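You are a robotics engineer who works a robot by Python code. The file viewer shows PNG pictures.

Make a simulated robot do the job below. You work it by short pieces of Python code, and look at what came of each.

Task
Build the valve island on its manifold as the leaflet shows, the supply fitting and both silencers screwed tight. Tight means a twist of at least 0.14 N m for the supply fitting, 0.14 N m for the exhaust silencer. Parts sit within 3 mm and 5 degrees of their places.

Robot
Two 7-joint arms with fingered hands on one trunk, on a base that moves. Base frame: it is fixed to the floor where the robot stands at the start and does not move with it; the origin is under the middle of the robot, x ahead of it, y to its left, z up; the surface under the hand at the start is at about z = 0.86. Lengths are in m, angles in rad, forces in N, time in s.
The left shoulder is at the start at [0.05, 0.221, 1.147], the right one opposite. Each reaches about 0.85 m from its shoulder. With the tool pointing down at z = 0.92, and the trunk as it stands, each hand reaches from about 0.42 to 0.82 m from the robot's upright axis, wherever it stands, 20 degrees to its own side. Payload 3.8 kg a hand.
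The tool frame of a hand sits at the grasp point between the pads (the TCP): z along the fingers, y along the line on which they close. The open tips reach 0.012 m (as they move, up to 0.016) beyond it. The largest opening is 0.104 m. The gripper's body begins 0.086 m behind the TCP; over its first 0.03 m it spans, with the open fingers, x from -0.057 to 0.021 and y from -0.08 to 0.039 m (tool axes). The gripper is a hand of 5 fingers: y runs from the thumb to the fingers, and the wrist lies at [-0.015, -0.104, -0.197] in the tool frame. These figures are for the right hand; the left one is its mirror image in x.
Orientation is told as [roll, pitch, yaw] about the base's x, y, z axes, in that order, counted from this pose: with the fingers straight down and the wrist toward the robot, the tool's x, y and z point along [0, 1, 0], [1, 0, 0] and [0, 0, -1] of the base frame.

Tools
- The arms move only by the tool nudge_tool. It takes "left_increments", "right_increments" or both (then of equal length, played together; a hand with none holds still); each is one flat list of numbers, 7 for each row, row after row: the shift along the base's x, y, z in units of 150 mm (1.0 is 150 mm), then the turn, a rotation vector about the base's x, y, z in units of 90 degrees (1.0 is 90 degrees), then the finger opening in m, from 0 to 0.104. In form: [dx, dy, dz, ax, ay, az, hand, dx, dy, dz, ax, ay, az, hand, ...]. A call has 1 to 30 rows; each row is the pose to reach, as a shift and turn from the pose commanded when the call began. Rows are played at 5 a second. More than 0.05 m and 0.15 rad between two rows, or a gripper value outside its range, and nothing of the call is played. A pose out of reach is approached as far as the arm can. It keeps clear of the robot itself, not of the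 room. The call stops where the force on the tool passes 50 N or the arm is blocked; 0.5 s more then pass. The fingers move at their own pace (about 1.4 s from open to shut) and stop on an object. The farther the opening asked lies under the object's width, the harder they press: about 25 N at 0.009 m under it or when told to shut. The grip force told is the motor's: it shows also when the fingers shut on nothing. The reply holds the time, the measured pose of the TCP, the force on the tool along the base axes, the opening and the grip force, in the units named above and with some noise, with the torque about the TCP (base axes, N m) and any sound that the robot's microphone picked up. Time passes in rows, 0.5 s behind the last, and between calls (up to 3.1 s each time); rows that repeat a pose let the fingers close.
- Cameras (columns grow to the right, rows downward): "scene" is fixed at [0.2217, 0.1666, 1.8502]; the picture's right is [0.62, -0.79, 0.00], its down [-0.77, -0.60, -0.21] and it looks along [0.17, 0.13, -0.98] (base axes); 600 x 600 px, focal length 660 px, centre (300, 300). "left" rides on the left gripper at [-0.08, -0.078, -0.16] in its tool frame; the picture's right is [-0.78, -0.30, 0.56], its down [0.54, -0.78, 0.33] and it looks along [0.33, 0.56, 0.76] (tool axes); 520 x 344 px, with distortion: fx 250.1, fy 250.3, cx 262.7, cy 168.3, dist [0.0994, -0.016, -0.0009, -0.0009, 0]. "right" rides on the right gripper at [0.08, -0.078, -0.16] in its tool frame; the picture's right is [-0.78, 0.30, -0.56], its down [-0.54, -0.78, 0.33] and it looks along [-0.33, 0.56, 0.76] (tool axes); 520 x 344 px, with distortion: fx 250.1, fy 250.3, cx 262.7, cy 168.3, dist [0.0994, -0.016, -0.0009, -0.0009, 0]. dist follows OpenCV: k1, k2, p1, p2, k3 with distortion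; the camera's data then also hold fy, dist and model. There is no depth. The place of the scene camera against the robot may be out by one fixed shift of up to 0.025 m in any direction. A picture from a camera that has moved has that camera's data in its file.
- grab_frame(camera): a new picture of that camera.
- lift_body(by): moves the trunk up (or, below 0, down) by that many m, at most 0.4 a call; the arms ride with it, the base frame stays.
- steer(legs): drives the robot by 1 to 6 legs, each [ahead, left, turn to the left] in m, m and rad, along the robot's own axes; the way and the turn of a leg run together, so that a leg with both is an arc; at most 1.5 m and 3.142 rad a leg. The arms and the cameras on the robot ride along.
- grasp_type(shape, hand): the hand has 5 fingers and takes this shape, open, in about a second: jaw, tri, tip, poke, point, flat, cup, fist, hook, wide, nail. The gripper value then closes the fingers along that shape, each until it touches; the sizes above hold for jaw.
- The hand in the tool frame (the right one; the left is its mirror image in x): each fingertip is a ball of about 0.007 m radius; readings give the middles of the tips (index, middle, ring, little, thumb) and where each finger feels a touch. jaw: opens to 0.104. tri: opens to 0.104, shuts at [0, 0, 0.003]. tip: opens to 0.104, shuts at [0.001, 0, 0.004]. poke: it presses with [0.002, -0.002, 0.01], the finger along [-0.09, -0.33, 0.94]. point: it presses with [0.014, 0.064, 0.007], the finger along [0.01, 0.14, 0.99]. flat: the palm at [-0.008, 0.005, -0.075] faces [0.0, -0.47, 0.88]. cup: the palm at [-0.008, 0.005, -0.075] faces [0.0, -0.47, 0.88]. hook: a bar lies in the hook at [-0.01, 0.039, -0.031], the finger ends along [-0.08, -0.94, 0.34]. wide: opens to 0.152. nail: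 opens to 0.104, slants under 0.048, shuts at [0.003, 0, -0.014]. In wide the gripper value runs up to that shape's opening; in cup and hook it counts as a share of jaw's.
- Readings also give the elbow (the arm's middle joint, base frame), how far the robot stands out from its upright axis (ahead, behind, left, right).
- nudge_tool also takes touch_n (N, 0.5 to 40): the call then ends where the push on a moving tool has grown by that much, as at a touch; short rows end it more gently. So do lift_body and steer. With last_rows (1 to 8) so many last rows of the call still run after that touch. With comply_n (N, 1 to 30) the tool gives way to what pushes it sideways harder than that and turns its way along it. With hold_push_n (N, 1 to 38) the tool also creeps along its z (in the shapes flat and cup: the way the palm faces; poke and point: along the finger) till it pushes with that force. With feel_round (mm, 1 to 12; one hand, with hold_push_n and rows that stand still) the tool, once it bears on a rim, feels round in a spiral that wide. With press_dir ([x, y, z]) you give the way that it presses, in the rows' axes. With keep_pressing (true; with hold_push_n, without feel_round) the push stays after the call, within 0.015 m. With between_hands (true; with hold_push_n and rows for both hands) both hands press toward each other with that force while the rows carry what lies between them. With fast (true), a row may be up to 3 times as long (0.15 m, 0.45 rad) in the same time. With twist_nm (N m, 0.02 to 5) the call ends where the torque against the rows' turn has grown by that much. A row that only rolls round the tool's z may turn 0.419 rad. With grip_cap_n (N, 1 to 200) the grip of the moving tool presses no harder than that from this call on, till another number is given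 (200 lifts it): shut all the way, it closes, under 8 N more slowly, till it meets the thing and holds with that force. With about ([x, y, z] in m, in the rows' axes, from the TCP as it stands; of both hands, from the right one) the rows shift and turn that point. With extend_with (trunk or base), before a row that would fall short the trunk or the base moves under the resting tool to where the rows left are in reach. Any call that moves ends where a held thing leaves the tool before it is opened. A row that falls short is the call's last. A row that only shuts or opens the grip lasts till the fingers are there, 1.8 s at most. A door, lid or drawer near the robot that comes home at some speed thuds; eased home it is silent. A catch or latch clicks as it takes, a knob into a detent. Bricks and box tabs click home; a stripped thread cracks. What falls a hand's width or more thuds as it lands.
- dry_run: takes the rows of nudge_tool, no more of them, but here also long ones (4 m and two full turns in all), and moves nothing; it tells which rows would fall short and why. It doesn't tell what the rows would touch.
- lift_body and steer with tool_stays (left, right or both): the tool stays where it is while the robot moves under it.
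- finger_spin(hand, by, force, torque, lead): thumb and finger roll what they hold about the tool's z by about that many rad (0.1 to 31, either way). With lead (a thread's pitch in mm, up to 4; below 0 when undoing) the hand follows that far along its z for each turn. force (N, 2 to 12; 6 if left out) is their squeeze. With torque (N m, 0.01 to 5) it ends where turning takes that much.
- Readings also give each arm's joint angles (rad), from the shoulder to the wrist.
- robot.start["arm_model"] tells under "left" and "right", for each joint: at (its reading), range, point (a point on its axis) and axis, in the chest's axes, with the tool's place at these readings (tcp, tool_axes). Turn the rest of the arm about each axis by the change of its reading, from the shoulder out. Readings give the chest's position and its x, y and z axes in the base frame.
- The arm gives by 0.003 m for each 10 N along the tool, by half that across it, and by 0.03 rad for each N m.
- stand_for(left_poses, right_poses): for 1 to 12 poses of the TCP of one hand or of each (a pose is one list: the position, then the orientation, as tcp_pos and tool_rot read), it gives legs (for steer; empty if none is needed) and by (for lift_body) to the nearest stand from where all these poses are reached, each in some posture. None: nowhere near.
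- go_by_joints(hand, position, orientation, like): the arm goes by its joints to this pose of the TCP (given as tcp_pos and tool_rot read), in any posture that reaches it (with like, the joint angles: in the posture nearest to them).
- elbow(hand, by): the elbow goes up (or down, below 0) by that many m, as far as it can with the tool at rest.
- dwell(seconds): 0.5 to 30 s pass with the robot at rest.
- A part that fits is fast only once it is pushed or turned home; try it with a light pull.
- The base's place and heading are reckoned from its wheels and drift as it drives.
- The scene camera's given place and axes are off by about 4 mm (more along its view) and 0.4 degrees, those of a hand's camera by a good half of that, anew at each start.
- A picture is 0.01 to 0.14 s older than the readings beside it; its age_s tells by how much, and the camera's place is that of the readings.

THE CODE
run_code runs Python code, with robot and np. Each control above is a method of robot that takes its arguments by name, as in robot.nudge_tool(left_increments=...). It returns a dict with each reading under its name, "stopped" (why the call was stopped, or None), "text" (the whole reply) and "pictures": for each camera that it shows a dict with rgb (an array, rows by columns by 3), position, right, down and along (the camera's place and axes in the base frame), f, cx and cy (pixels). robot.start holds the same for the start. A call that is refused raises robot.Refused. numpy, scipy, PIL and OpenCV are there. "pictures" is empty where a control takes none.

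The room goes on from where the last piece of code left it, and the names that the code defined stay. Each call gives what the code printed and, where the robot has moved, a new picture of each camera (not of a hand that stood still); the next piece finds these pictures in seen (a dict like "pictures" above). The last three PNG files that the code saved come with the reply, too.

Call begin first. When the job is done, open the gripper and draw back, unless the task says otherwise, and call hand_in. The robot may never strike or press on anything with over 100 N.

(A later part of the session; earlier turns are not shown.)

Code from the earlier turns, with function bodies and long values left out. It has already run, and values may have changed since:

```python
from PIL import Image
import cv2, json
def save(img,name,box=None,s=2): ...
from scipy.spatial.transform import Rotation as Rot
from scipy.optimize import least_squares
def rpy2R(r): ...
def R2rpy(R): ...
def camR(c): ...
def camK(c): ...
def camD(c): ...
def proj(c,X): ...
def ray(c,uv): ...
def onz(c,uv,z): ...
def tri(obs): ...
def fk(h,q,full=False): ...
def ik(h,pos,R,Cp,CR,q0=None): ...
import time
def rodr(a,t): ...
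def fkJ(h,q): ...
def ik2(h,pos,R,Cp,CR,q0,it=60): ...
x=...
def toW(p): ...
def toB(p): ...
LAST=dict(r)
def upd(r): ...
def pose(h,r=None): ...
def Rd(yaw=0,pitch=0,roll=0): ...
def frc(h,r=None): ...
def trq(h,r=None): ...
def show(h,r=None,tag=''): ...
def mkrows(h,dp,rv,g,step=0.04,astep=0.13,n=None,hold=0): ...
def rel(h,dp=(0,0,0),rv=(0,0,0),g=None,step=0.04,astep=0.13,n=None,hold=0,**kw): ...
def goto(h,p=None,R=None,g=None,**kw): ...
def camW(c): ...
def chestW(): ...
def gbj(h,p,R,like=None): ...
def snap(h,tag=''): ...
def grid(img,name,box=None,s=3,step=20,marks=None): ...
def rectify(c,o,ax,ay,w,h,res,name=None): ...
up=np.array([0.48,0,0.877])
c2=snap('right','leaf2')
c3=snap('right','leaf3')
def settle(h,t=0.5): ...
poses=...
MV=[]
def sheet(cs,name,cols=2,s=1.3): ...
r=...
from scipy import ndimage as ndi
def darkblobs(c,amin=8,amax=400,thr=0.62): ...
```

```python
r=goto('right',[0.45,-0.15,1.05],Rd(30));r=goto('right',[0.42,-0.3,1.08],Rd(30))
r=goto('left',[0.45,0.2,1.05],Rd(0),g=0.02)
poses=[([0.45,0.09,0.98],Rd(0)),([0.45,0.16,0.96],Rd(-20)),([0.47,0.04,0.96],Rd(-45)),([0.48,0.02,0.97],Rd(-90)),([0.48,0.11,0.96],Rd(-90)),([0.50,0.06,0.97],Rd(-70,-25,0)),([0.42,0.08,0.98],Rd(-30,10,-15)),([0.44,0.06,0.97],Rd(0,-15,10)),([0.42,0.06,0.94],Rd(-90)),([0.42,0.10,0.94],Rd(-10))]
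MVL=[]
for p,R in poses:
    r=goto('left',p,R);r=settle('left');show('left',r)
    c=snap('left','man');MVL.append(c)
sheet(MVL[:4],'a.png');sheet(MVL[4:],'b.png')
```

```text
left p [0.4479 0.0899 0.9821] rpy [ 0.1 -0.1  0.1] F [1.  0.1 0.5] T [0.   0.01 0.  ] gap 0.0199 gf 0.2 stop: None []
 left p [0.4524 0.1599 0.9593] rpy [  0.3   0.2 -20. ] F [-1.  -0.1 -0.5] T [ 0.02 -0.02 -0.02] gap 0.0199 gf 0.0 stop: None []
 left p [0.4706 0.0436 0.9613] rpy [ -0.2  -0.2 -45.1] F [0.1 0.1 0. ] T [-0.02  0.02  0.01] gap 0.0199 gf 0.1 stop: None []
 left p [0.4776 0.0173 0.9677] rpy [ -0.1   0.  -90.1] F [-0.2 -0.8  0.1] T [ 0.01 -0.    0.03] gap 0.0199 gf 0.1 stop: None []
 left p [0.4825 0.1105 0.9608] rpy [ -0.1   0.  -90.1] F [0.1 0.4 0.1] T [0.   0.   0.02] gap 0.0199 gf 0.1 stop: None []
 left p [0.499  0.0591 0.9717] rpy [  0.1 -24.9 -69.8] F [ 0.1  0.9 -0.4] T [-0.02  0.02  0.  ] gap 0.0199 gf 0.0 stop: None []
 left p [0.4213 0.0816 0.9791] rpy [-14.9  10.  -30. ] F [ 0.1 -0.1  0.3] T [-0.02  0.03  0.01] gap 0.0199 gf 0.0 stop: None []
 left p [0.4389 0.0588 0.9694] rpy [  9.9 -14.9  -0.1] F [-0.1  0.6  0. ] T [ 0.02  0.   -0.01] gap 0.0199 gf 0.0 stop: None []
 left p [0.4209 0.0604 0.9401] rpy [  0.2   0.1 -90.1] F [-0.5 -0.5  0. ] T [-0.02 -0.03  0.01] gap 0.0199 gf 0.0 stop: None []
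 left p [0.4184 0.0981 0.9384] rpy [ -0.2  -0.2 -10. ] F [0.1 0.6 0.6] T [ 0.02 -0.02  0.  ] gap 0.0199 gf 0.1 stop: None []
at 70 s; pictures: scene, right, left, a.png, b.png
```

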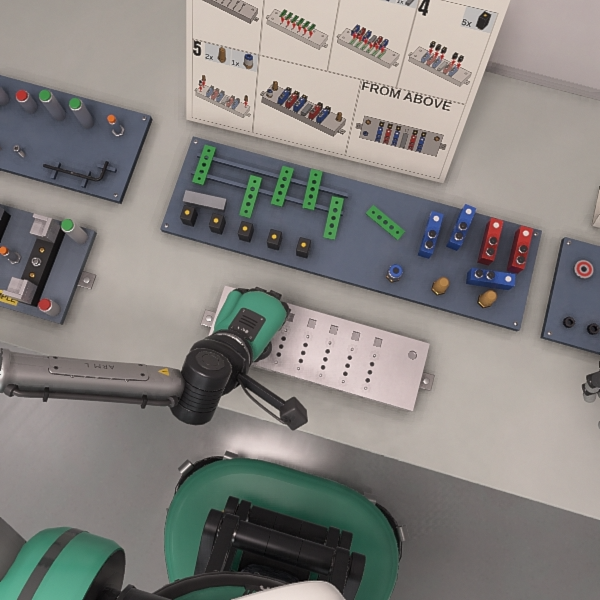

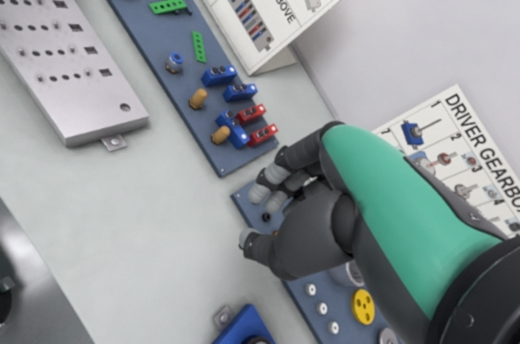

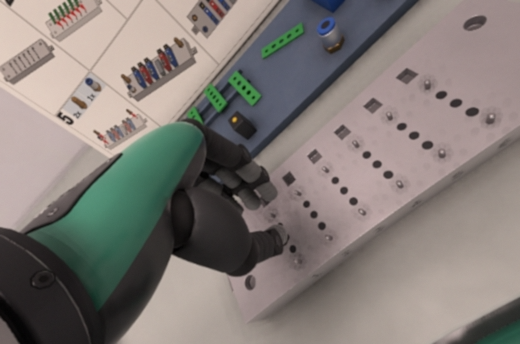

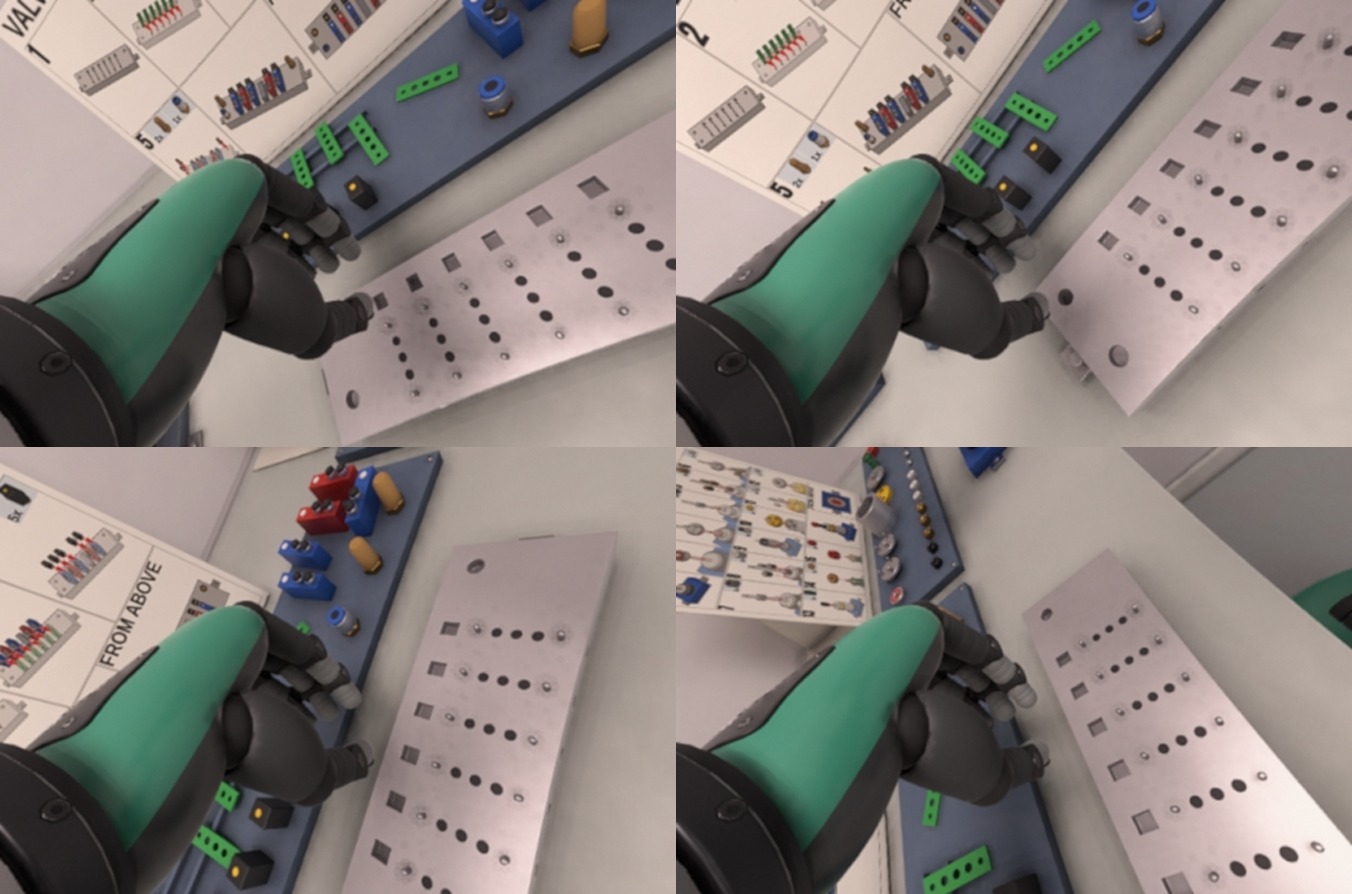

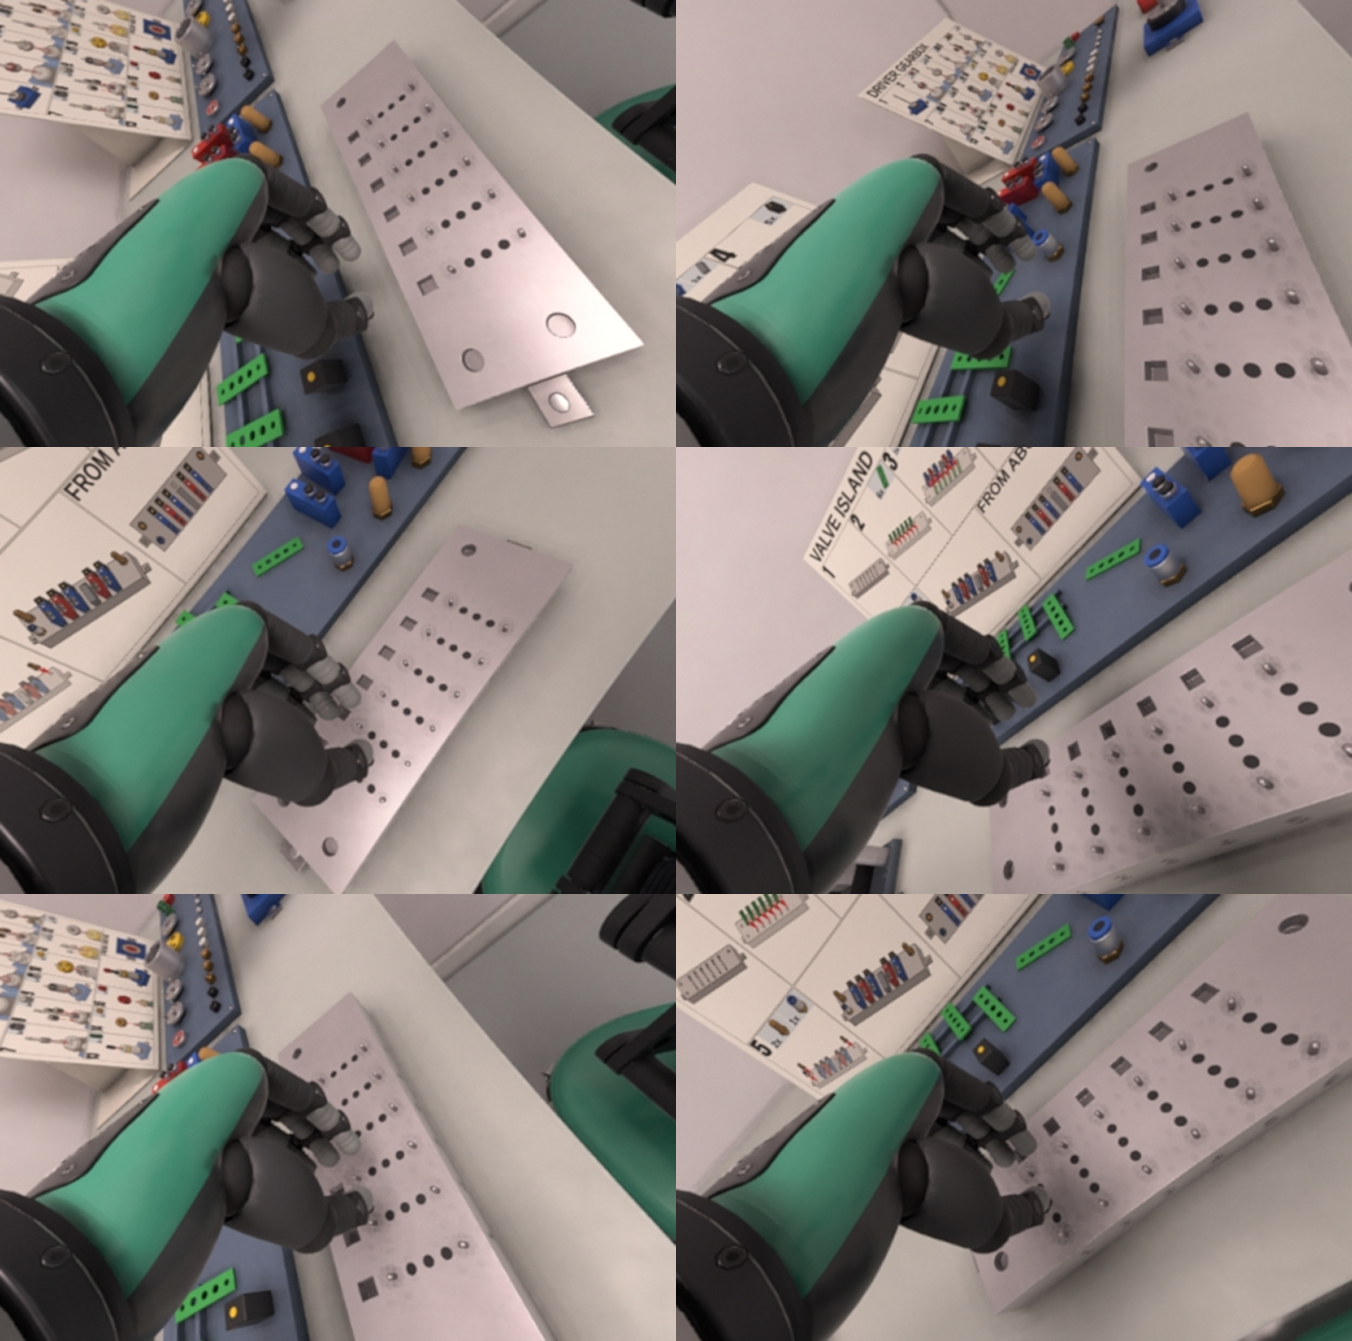

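```python
def darkblobs(c,amin=8,amax=400,thr=0.62,bgmin=80):
    g=c['rgb'].astype(np.float32).mean(2)
    bg=cv2.morphologyEx(cv2.GaussianBlur(g,(0,0),0.8),cv2.MORPH_CLOSE,cv2.getStructuringElement(cv2.MORPH_ELLIPSE,(21,21)))
    rat=g/np.maximum(bg,1)
    lab,n=ndi.label((rat<thr)&(bg>bgmin))
    out=[]
    for i,sl in enumerate(ndi.find_objects(lab)):
        m=lab==i+1;a=m.sum()
        if a<amin or a>amax: continue
        if sl[0].start<2 or sl[1].start<2 or sl[0].stop>g.shape[0]-2 or sl[1].stop>g.shape[1]-2: continue
        md=ndi.binary_dilation(m,iterations=2)
        w=np.clip(0.85-rat,0,0.4)*md
        yy,xx=np.nonzero(md);ww=w[yy,xx]
        out.append([(xx*ww).sum()/ww.sum(),(yy*ww).sum()/ww.sum(),a])
    return np.array(out).reshape(-1,3)
MAN=np.array([0.4127,0.031,0.888,0.0,0.0122,0.0336])
def manpt(M,u,v,w=0):  # u along the station (to the rear), v to the left
    cs,sn=np.cos(M[3]),np.sin(M[3]);u=np.asarray(u,float);v=np.asarray(v,float)
    return np.stack([M[0]+cs*u-sn*v,M[1]+sn*u+cs*v,M[2]+0*u+w],-1)
IJ=np.array([(i,j) for i in range(6) for j in (-1,0,1)])
def ports(M): return manpt(M,IJ[:,1]*M[4],(2.5-IJ[:,0])*M[5])
def match(c,M,tol=0.004):
    b=darkblobs(c)
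    if len(b)==0: return []
    X=onz(c,b[:,:2],M[2]);Pp=ports(M)
    D=np.linalg.norm(X[:,None]-Pp[None],axis=2);k=D.argmin(0);ok=D.min(0)<tol
    if ok.sum()<2: return []
    off=np.median((X[k]-Pp)[ok],0)
    D=np.linalg.norm((X-off)[:,None]-Pp[None],axis=2);k=D.argmin(0)
    out=[]
    for n in range(18):
        if D[k[n],n]<0.001:
            q=proj(c,[Pp[n],Pp[n]+[.001,0,0],Pp[n]+[0,.001,0]]);a=abs(np.linalg.det(q[1:]-q[0]))
            if 22<b[k[n],2]/a<48: out.append((n,b[k[n],:2],b[k[n],2]/a))
    return out
for c in MV+MVL:
    c['m']=match(c,MAN);print(len(c['m']),np.round(np.mean([m[2] for m in c['m']]),1),end=' | ')
# nominal mounts
NOM={}
for h,cs in (('right',MV),('left',MVL)):
    NOM[h]=(np.mean([(c['position']-c['tcp'])@c['R'] for c in cs],0),Rot.from_matrix([c['R'].T@camR(c) for c in cs]).mean().as_matrix())
    print(h,NOM[h],np.std([(c['position']-c['tcp'])@c['R'] for c in cs],0))
NOM['right']=(np.array([0.08,-0.078,-0.16]),NOM['right'][1]);NOM['left']=(np.array([-0.08,-0.078,-0.16]),NOM['left'][1])
def rv2R(v): return cv2.Rodrigues(np.asarray(v,float))[0]
def R2rv(R): return cv2.Rodrigues(np.asarray(R,float))[0].ravel()
def withpose(c,p,R):
    d=dict(c);d['position']=p;d['right']=R[:,0];d['down']=R[:,1];d['along']=R[:,2];return d
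ALL=MV+MVL
def toolmeas(c):
    t,Rn=NOM[c['h']];R2=camR(c)@Rn.T;p2=c['position']-R2@t
    return [(c['tcp'],c['R']),(p2,R2)]
def res(x,ret=False):
    M=x[:6];he={'right':x[6:12],'left':x[12:18]};out=[];rp=[];dev=[]
    Pp=ports(M)
    for k,c in enumerate(ALL):
        d=x[22+6*k:28+6*k];p=c['tcp']+d[:3];R=rv2R(d[3:])@c['R']
        t,Rn=NOM[c['h']];e=he[c['h']]
        cc=withpose(c,p+R@(t+e[:3]),R@Rn@rv2R(e[3:]))
        o=18 if c['h']=='right' else 20
        cc['f']=c['f']*(1+x[o]);cc['fy']=c['fy']*(1+x[o])
        ee=(proj(cc,Pp[[m[0] for m in c['m']]])-np.array([m[1] for m in c['m']])).ravel()
        out.append(ee/0.1);rp.append(ee.std())
        dv=[]
        for pm,Rm in toolmeas(c):
            out.append((p-pm)/0.0009);out.append(R2rv(R@Rm.T)/0.0025);dv+=list((p-pm)*1000)
        dev.append(dv)
    for h in he: out.append(he[h][:3]/0.002);out.append(he[h][3:]/0.005)
    out.append(x[18:22]/0.003)
    if ret: return rp,dev
    return np.concatenate(out)
x0=np.r_[MAN,np.zeros(16+6*len(ALL))]
t=time.time();sol=least_squares(res,x0,x_scale=1e-3,loss='soft_l1',f_scale=2,max_nfev=25);print(time.time()-t)
x=sol.x;print('MAN',x[:6].round(5));print('HE r',x[6:12]*1000,'l',x[12:18]*1000,'f',x[18:22])
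sd=np.sqrt(np.diag(np.linalg.inv(sol.jac.T@sol.jac)));print(sd[:22]*1000)
rp,dev=res(x,True);print(np.round(rp,2));print(np.round(dev,1))
```

```text
17 31.6 | 14 32.2 | 16 31.5 | 18 30.1 | 17 26.9 | 15 30.6 | 16 27.0 | 18 30.6 | 17 31.5 | 14 32.2 | 12 32.4 | 12 32.1 | numpy/_core/fromnumeric.py:3860: RuntimeWarning: Mean of empty slice.
  return _methods._mean(a, axis=axis, dtype=dtype,
numpy/_core/_methods.py:144: RuntimeWarning: invalid value encountered in scalar divide
  ret = ret.dtype.type(ret / rcount)
0 nan | 0 nan | 16 28.8 | 18 32.2 | 0 nan | 10 31.2 | right (array([ 0.0804, -0.0781, -0.1586]), array([[-0.776 , -0.5345, -0.3348],
       [ 0.2955, -0.7771,  0.5557],
       [-0.5572,  0.3323,  0.761 ]])) [0.0006 0.0009 0.0011]
left (array([-0.0806, -0.0785, -0.1602]), array([[-0.7758,  0.535 ,  0.3345],
       [-0.2961, -0.7768,  0.5558],
       [ 0.5572,  0.3321,  0.7611]])) [0.001  0.001  0.0007]
Traceback (most recent call last):
  File "code16", line 73, in <module>
    t=time.time();sol=least_squares(res,x0,x_scale=1e-3,loss='soft_l1',f_scale=2,max_nfev=25);print(time.time()-t)
                      ~~~~~~~~~~~~~^^^^^^^^^^^^^^^^^^^^^^^^^^^^^^^^^^^^^^^^^^^^^^^^^^^^^^^^^^
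  File "code16", line 62, in res
    ee=(proj(cc,Pp[[m[0] for m in c['m']]])-np.array([m[1] for m in c['m']])).ravel()
        ~~~~~~~~~~~~~~~~~~~~~~~~~~~~~~~~~~~^~~~~~~~~~~~~~~~~~~~~~~~~~~~~~~~~
ValueError: operands could not be broadcast together with shapes (0,2) (0,)
at 70 s; pictures: none, as the robot has not moved
```

```python
for c in ALL:
    c['m']=match(c,MAN,0.006);print(len(c['m']),end=' ')
ALL=[c for c in MV+MVL if len(c['m'])>5]
x0=np.r_[MAN,np.zeros(16+6*len(ALL))]
t=time.time();sol=least_squares(res,x0,x_scale=1e-3,loss='soft_l1',f_scale=2,max_nfev=25);print(time.time()-t)
x=sol.x;print('MAN',x[:6].round(5));print('HE r',x[6:12]*1000,'l',x[12:18]*1000,'f',x[18:22])
sd=np.sqrt(np.diag(np.linalg.inv(sol.jac.T@sol.jac)));print(sd[:22]*1000)
rp,dev=res(x,True);print(np.round(rp,2));print(np.round(dev,1))
```

```text
17 14 16 18 17 15 16 18 17 14 12 12 15 9 16 18 10 16 17.429479122161865
MAN [ 0.4135  0.031   0.8919 -0.0038  0.012   0.0331]
HE r [-0.0286  0.5887  0.3307  1.0864  1.3213  2.6791] l [ 0.5266 -0.389   2.0904 -2.1736  0.8602  4.1484] f [ 0.0007  0.     -0.0015  0.    ]
[0.2902 0.2765 0.8787 2.0713 0.04   0.1086 0.4627 0.5546 0.8541 1.5132 1.4072 1.6943 0.4493 0.54   0.8473 1.5785 1.4169 1.6948 1.2325 3.     1.2418 3.    ]
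[0.02 0.03 0.03 0.03 0.04 0.04 0.03 0.04 0.03 0.03 0.02 0.03 0.04 0.03 0.03 0.04 0.03 0.03]
[[ 0.3 -0.2 -0.6  0.7  0.4  0.2]
 [ 0.4 -1.  -0.   0.7 -0.7  0.4]
 [ 0.2  1.7 -1.3  0.2 -0.2  0.5]
 [-0.1  0.4 -0.4 -0.  -0.1  1.4]
 [-0.9 -0.8 -0.2  0.4  0.1  1.2]
 [-0.8  0.6 -0.6 -0.4  0.6 -0.4]
 [-0.8 -0.6 -0.4 -0.7 -0.3  0.6]
 [-0.3 -0.1 -1.7 -0.4 -0.6  2.4]
 [ 0.7 -0.6  0.2 -0.3 -0.4  0.5]
 [-0.5  0.3 -0.6  0.3 -1.   0.9]
 [-0.3 -1.2 -0.6  0.3  0.8 -0.8]
 [-0.3  1.2  0.4  1.4  0.3 -1. ]
 [-0.7 -0.5  0.2  0.4  0.   0.4]
 [-0.6  0.9 -0.7  0.6 -0.4 -0.7]
 [-0.4  0.3 -0.4  0.8 -1.1 -1.3]
 [ 0.  -0.2  0.5  0.8  0.7  0.9]
 [-0.7  0.4  0.   0.2  0.3 -0.2]
 [-0.5  0.9  1.2  0.5  0.4  0.6]]
at 70 s; pictures: none, as the robot has not moved
```

```python
_res=res
def res2(x): return np.r_[_res(x),(x[4]-0.012)/2e-5,(x[5]-0.033)/2e-5]
sol=least_squares(res2,x,x_scale=1e-3,loss='soft_l1',f_scale=2,max_nfev=8);x=sol.x
MAN=x[:6].copy();print(MAN.round(5),x[6:22]*1000)
HE={}
for h,e,f in (('right',x[6:12],x[18]),('left',x[12:18],x[20])):
    HE[h]=(NOM[h][0]+e[:3],NOM[h][1]@rv2R(e[3:]),1+f)
def camat(c,p,R):
    t,Rc,f=HE[c['h']];cc=withpose(c,p+R@t,R@Rc);cc['f']=250.1*f;cc['fy']=250.3*f;cc['tp']=p;cc['tR']=R;return cc
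def refine(c,useports=True,excl=(),verbose=False):
    ms=toolmeas(c);p0=(ms[0][0]+ms[1][0])/2;R0_=rv2R(R2rv(ms[1][1]@ms[0][1].T)/2)@ms[0][1]
    cc=camat(c,p0,R0_);cc['np']=0
    if not useports: return cc
    m=[a for a in match(cc,MAN,0.004) if a[0]//3 not in excl]
    if len(m)<3: return cc
    Pp=ports(MAN)[[a[0] for a in m]];uv=np.array([a[1] for a in m])
    def f(d):
        k=camat(c,p0+d[:3],rv2R(d[3:])@R0_)
        return np.r_[(proj(k,Pp)-uv).ravel()/0.08,d[:3]/0.0006,d[3:]/0.002]
    s=least_squares(f,np.zeros(6),x_scale=1e-3,loss='soft_l1',f_scale=1.5);d=s.x
    cc=camat(c,p0+d[:3],rv2R(d[3:])@R0_);cc['np']=len(m);cc['rms']=np.std(s.fun[:-6])*0.08
    if verbose: print('ports',len(m),'rms %.2f'%cc['rms'],'shift',d*1000)
    return cc
RC=[refine(c) for c in ALL]
def topview(c,x0,x1,y0,y1,z,res=0.0002,tick=0.01):
    from PIL import ImageDraw
    im=Image.fromarray(rectify(c,[x1,y1,z],[0,-1,0],[-1,0,0],y1-y0,x1-x0,res));d=ImageDraw.Draw(im)
    for xx in np.arange(np.ceil(x0/tick),x1/tick)*tick:
        Y=(x1-xx)/res;d.line([0,Y,8,Y],fill='yellow');d.text((10,Y-5),'%.0f'%(xx*1000),fill='yellow')
    for yy in np.arange(np.ceil(y0/tick),y1/tick)*tick:
        X=(y1-yy)/res;d.line([X,0,X,8],fill='yellow');d.text((X-8,9),'%.0f'%(yy*1000),fill='yellow')
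    return im
ims=[topview(RC[k],0.37,0.49,-0.14,0.2,MAN[2],0.00025) for k in (4,12,2)]
Image.fromarray(np.vstack(ims)).save('a.png')
grid(RC[5]['rgb'],'b.png',(10,200,180,344),7)
```

```text
[ 0.4135  0.0311  0.8921 -0.0038  0.012   0.033 ] [-0.0721  0.7489  0.4897  1.0869  1.3025  2.6606  0.5831 -0.2393  2.2354 -2.1961  0.8481  4.1437  0.763  -0.     -1.5125 -0.    ]
at 70 s; pictures: a.png, b.png
```

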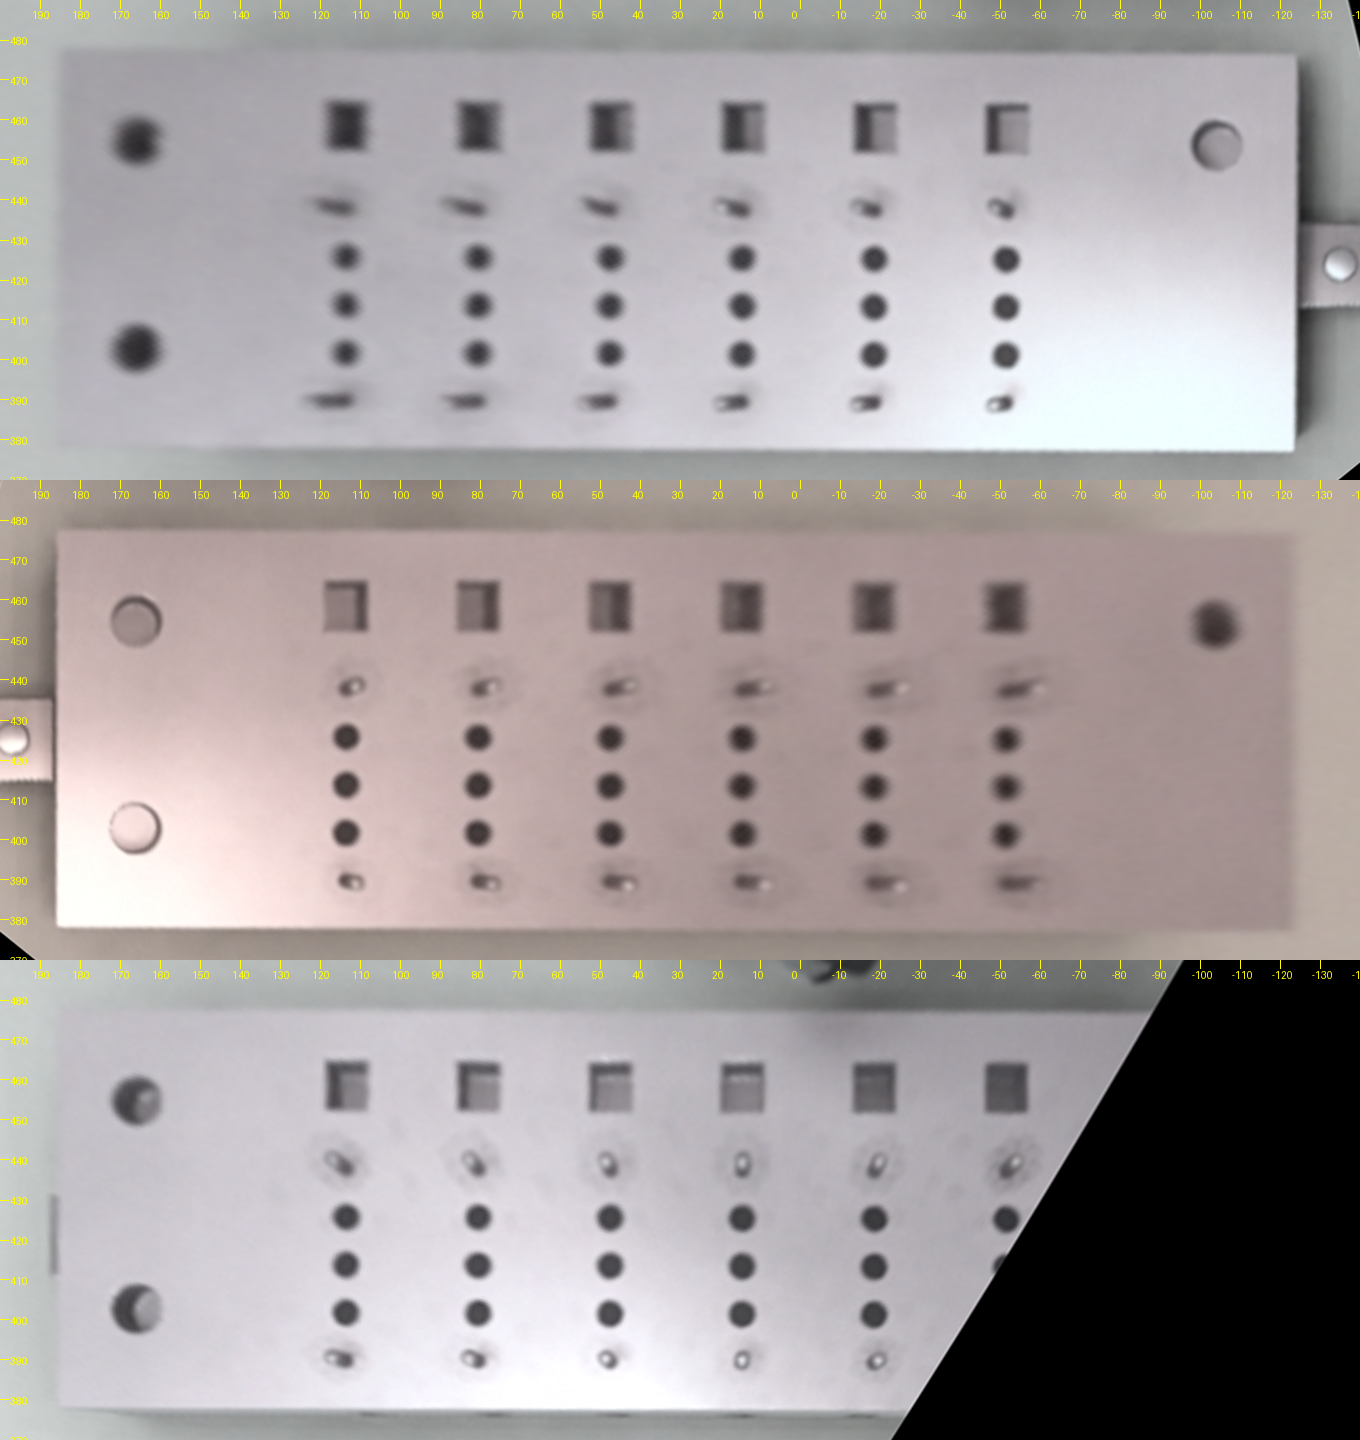

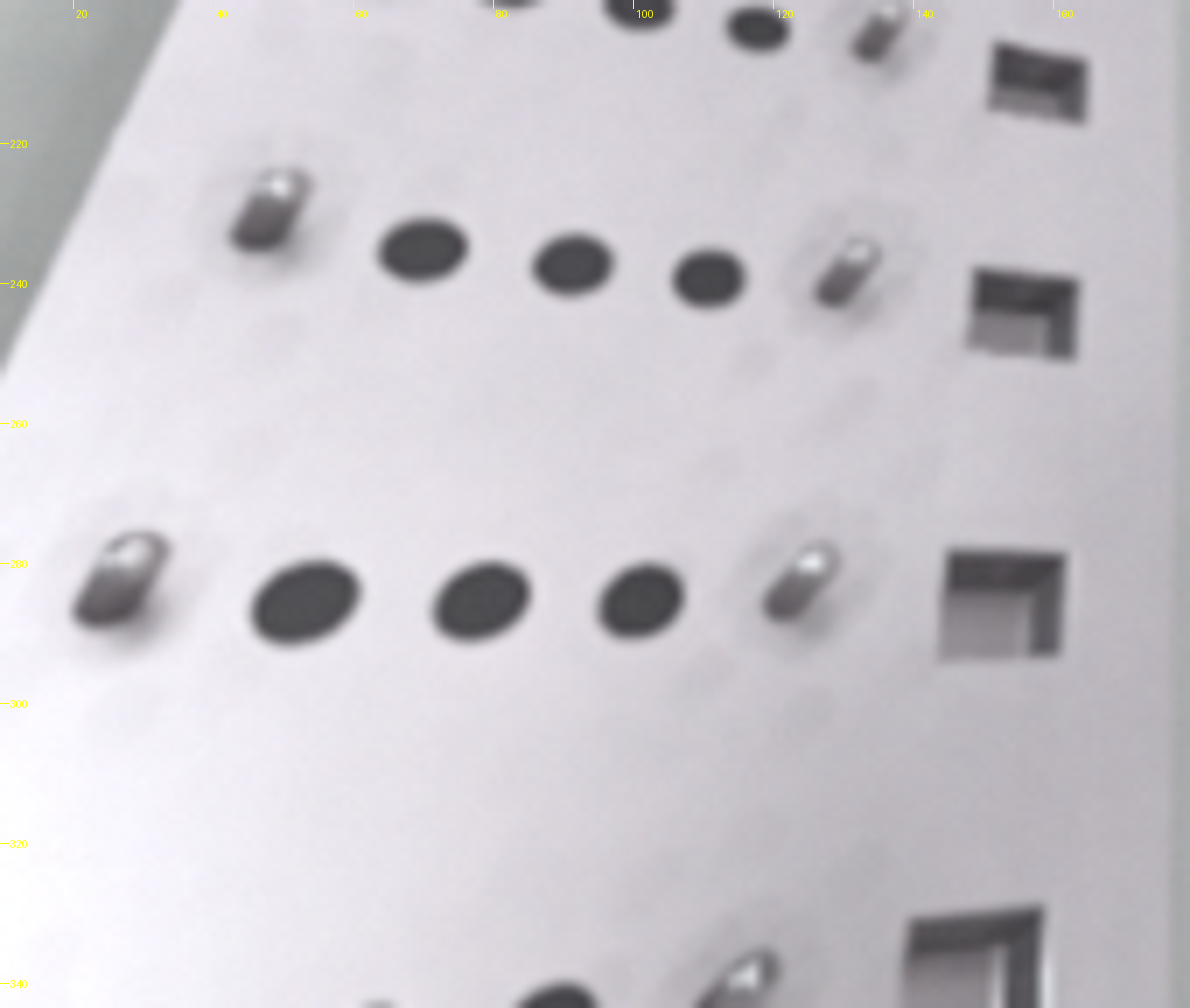

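```python
def look(h,tag='',**kw):
    return refine(snap(h,tag),**kw)
r=goto('left',[0.5,0.15,1.0],Rd(-10))
poses=[([0.66,0.16,0.95],Rd(-10)),([0.67,0.25,0.95],Rd(-20)),([0.68,0.33,0.95],Rd(-30)),([0.65,0.25,0.95],Rd(-80)),([0.65,0.15,0.95],Rd(-75)),([0.64,0.05,0.95],Rd(-70))]
TV=[]
for p,R in poses:
    r=goto('left',p,R);r=settle('left');show('left',r)
    TV.append(look('left','tray'))
sheet(TV[:2],'a.png',1,2.4);sheet(TV[2:4],'b.png',1,2.4);sheet(TV[4:],'c.png',1,2.4)
```

```text
left p [0.6581 0.1602 0.9487] rpy [ 0.1 -0.2 -9.7] F [-0.4 -0.1 -0.7] T [-0.01  0.01 -0.02] gap 0.0199 gf 0.1 stop: None []
 left p [0.6689 0.2499 0.9507] rpy [ -0.1   0.3 -19.8] F [-0.  -0.6  0. ] T [0.01 0.02 0.02] gap 0.0199 gf 0.1 stop: None []
 left p [0.6824 0.3307 0.951 ] rpy [ -0.2  -0.4 -30.5] F [0.7 0.1 0.3] T [ 0.02  0.   -0.01] gap 0.0199 gf 0.0 stop: None []
 left p [0.6578 0.2725 0.9509] rpy [  0.3   0.1 -66.2] F [-0.3  0.2  0.1] T [ 0.04 -0.01 -0.01] gap 0.0199 gf 0.1 stop: None []
 left p [0.6532 0.2307 0.9507] rpy [  0.2  -0.1 -69.3] F [ 0.2 -0.4  0. ] T [-0.03 -0.02 -0.02] gap 0.0199 gf 0.1 stop: None []
 left p [0.6476 0.1956 0.9513] rpy [  0.3  -0.2 -69.4] F [ 0.1 -0.2  0.7] T [-0.06  0.04  0.01] gap 0.0199 gf 0.0 stop: None []
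at 82 s; pictures: scene, left, a.png, b.png, c.png
```

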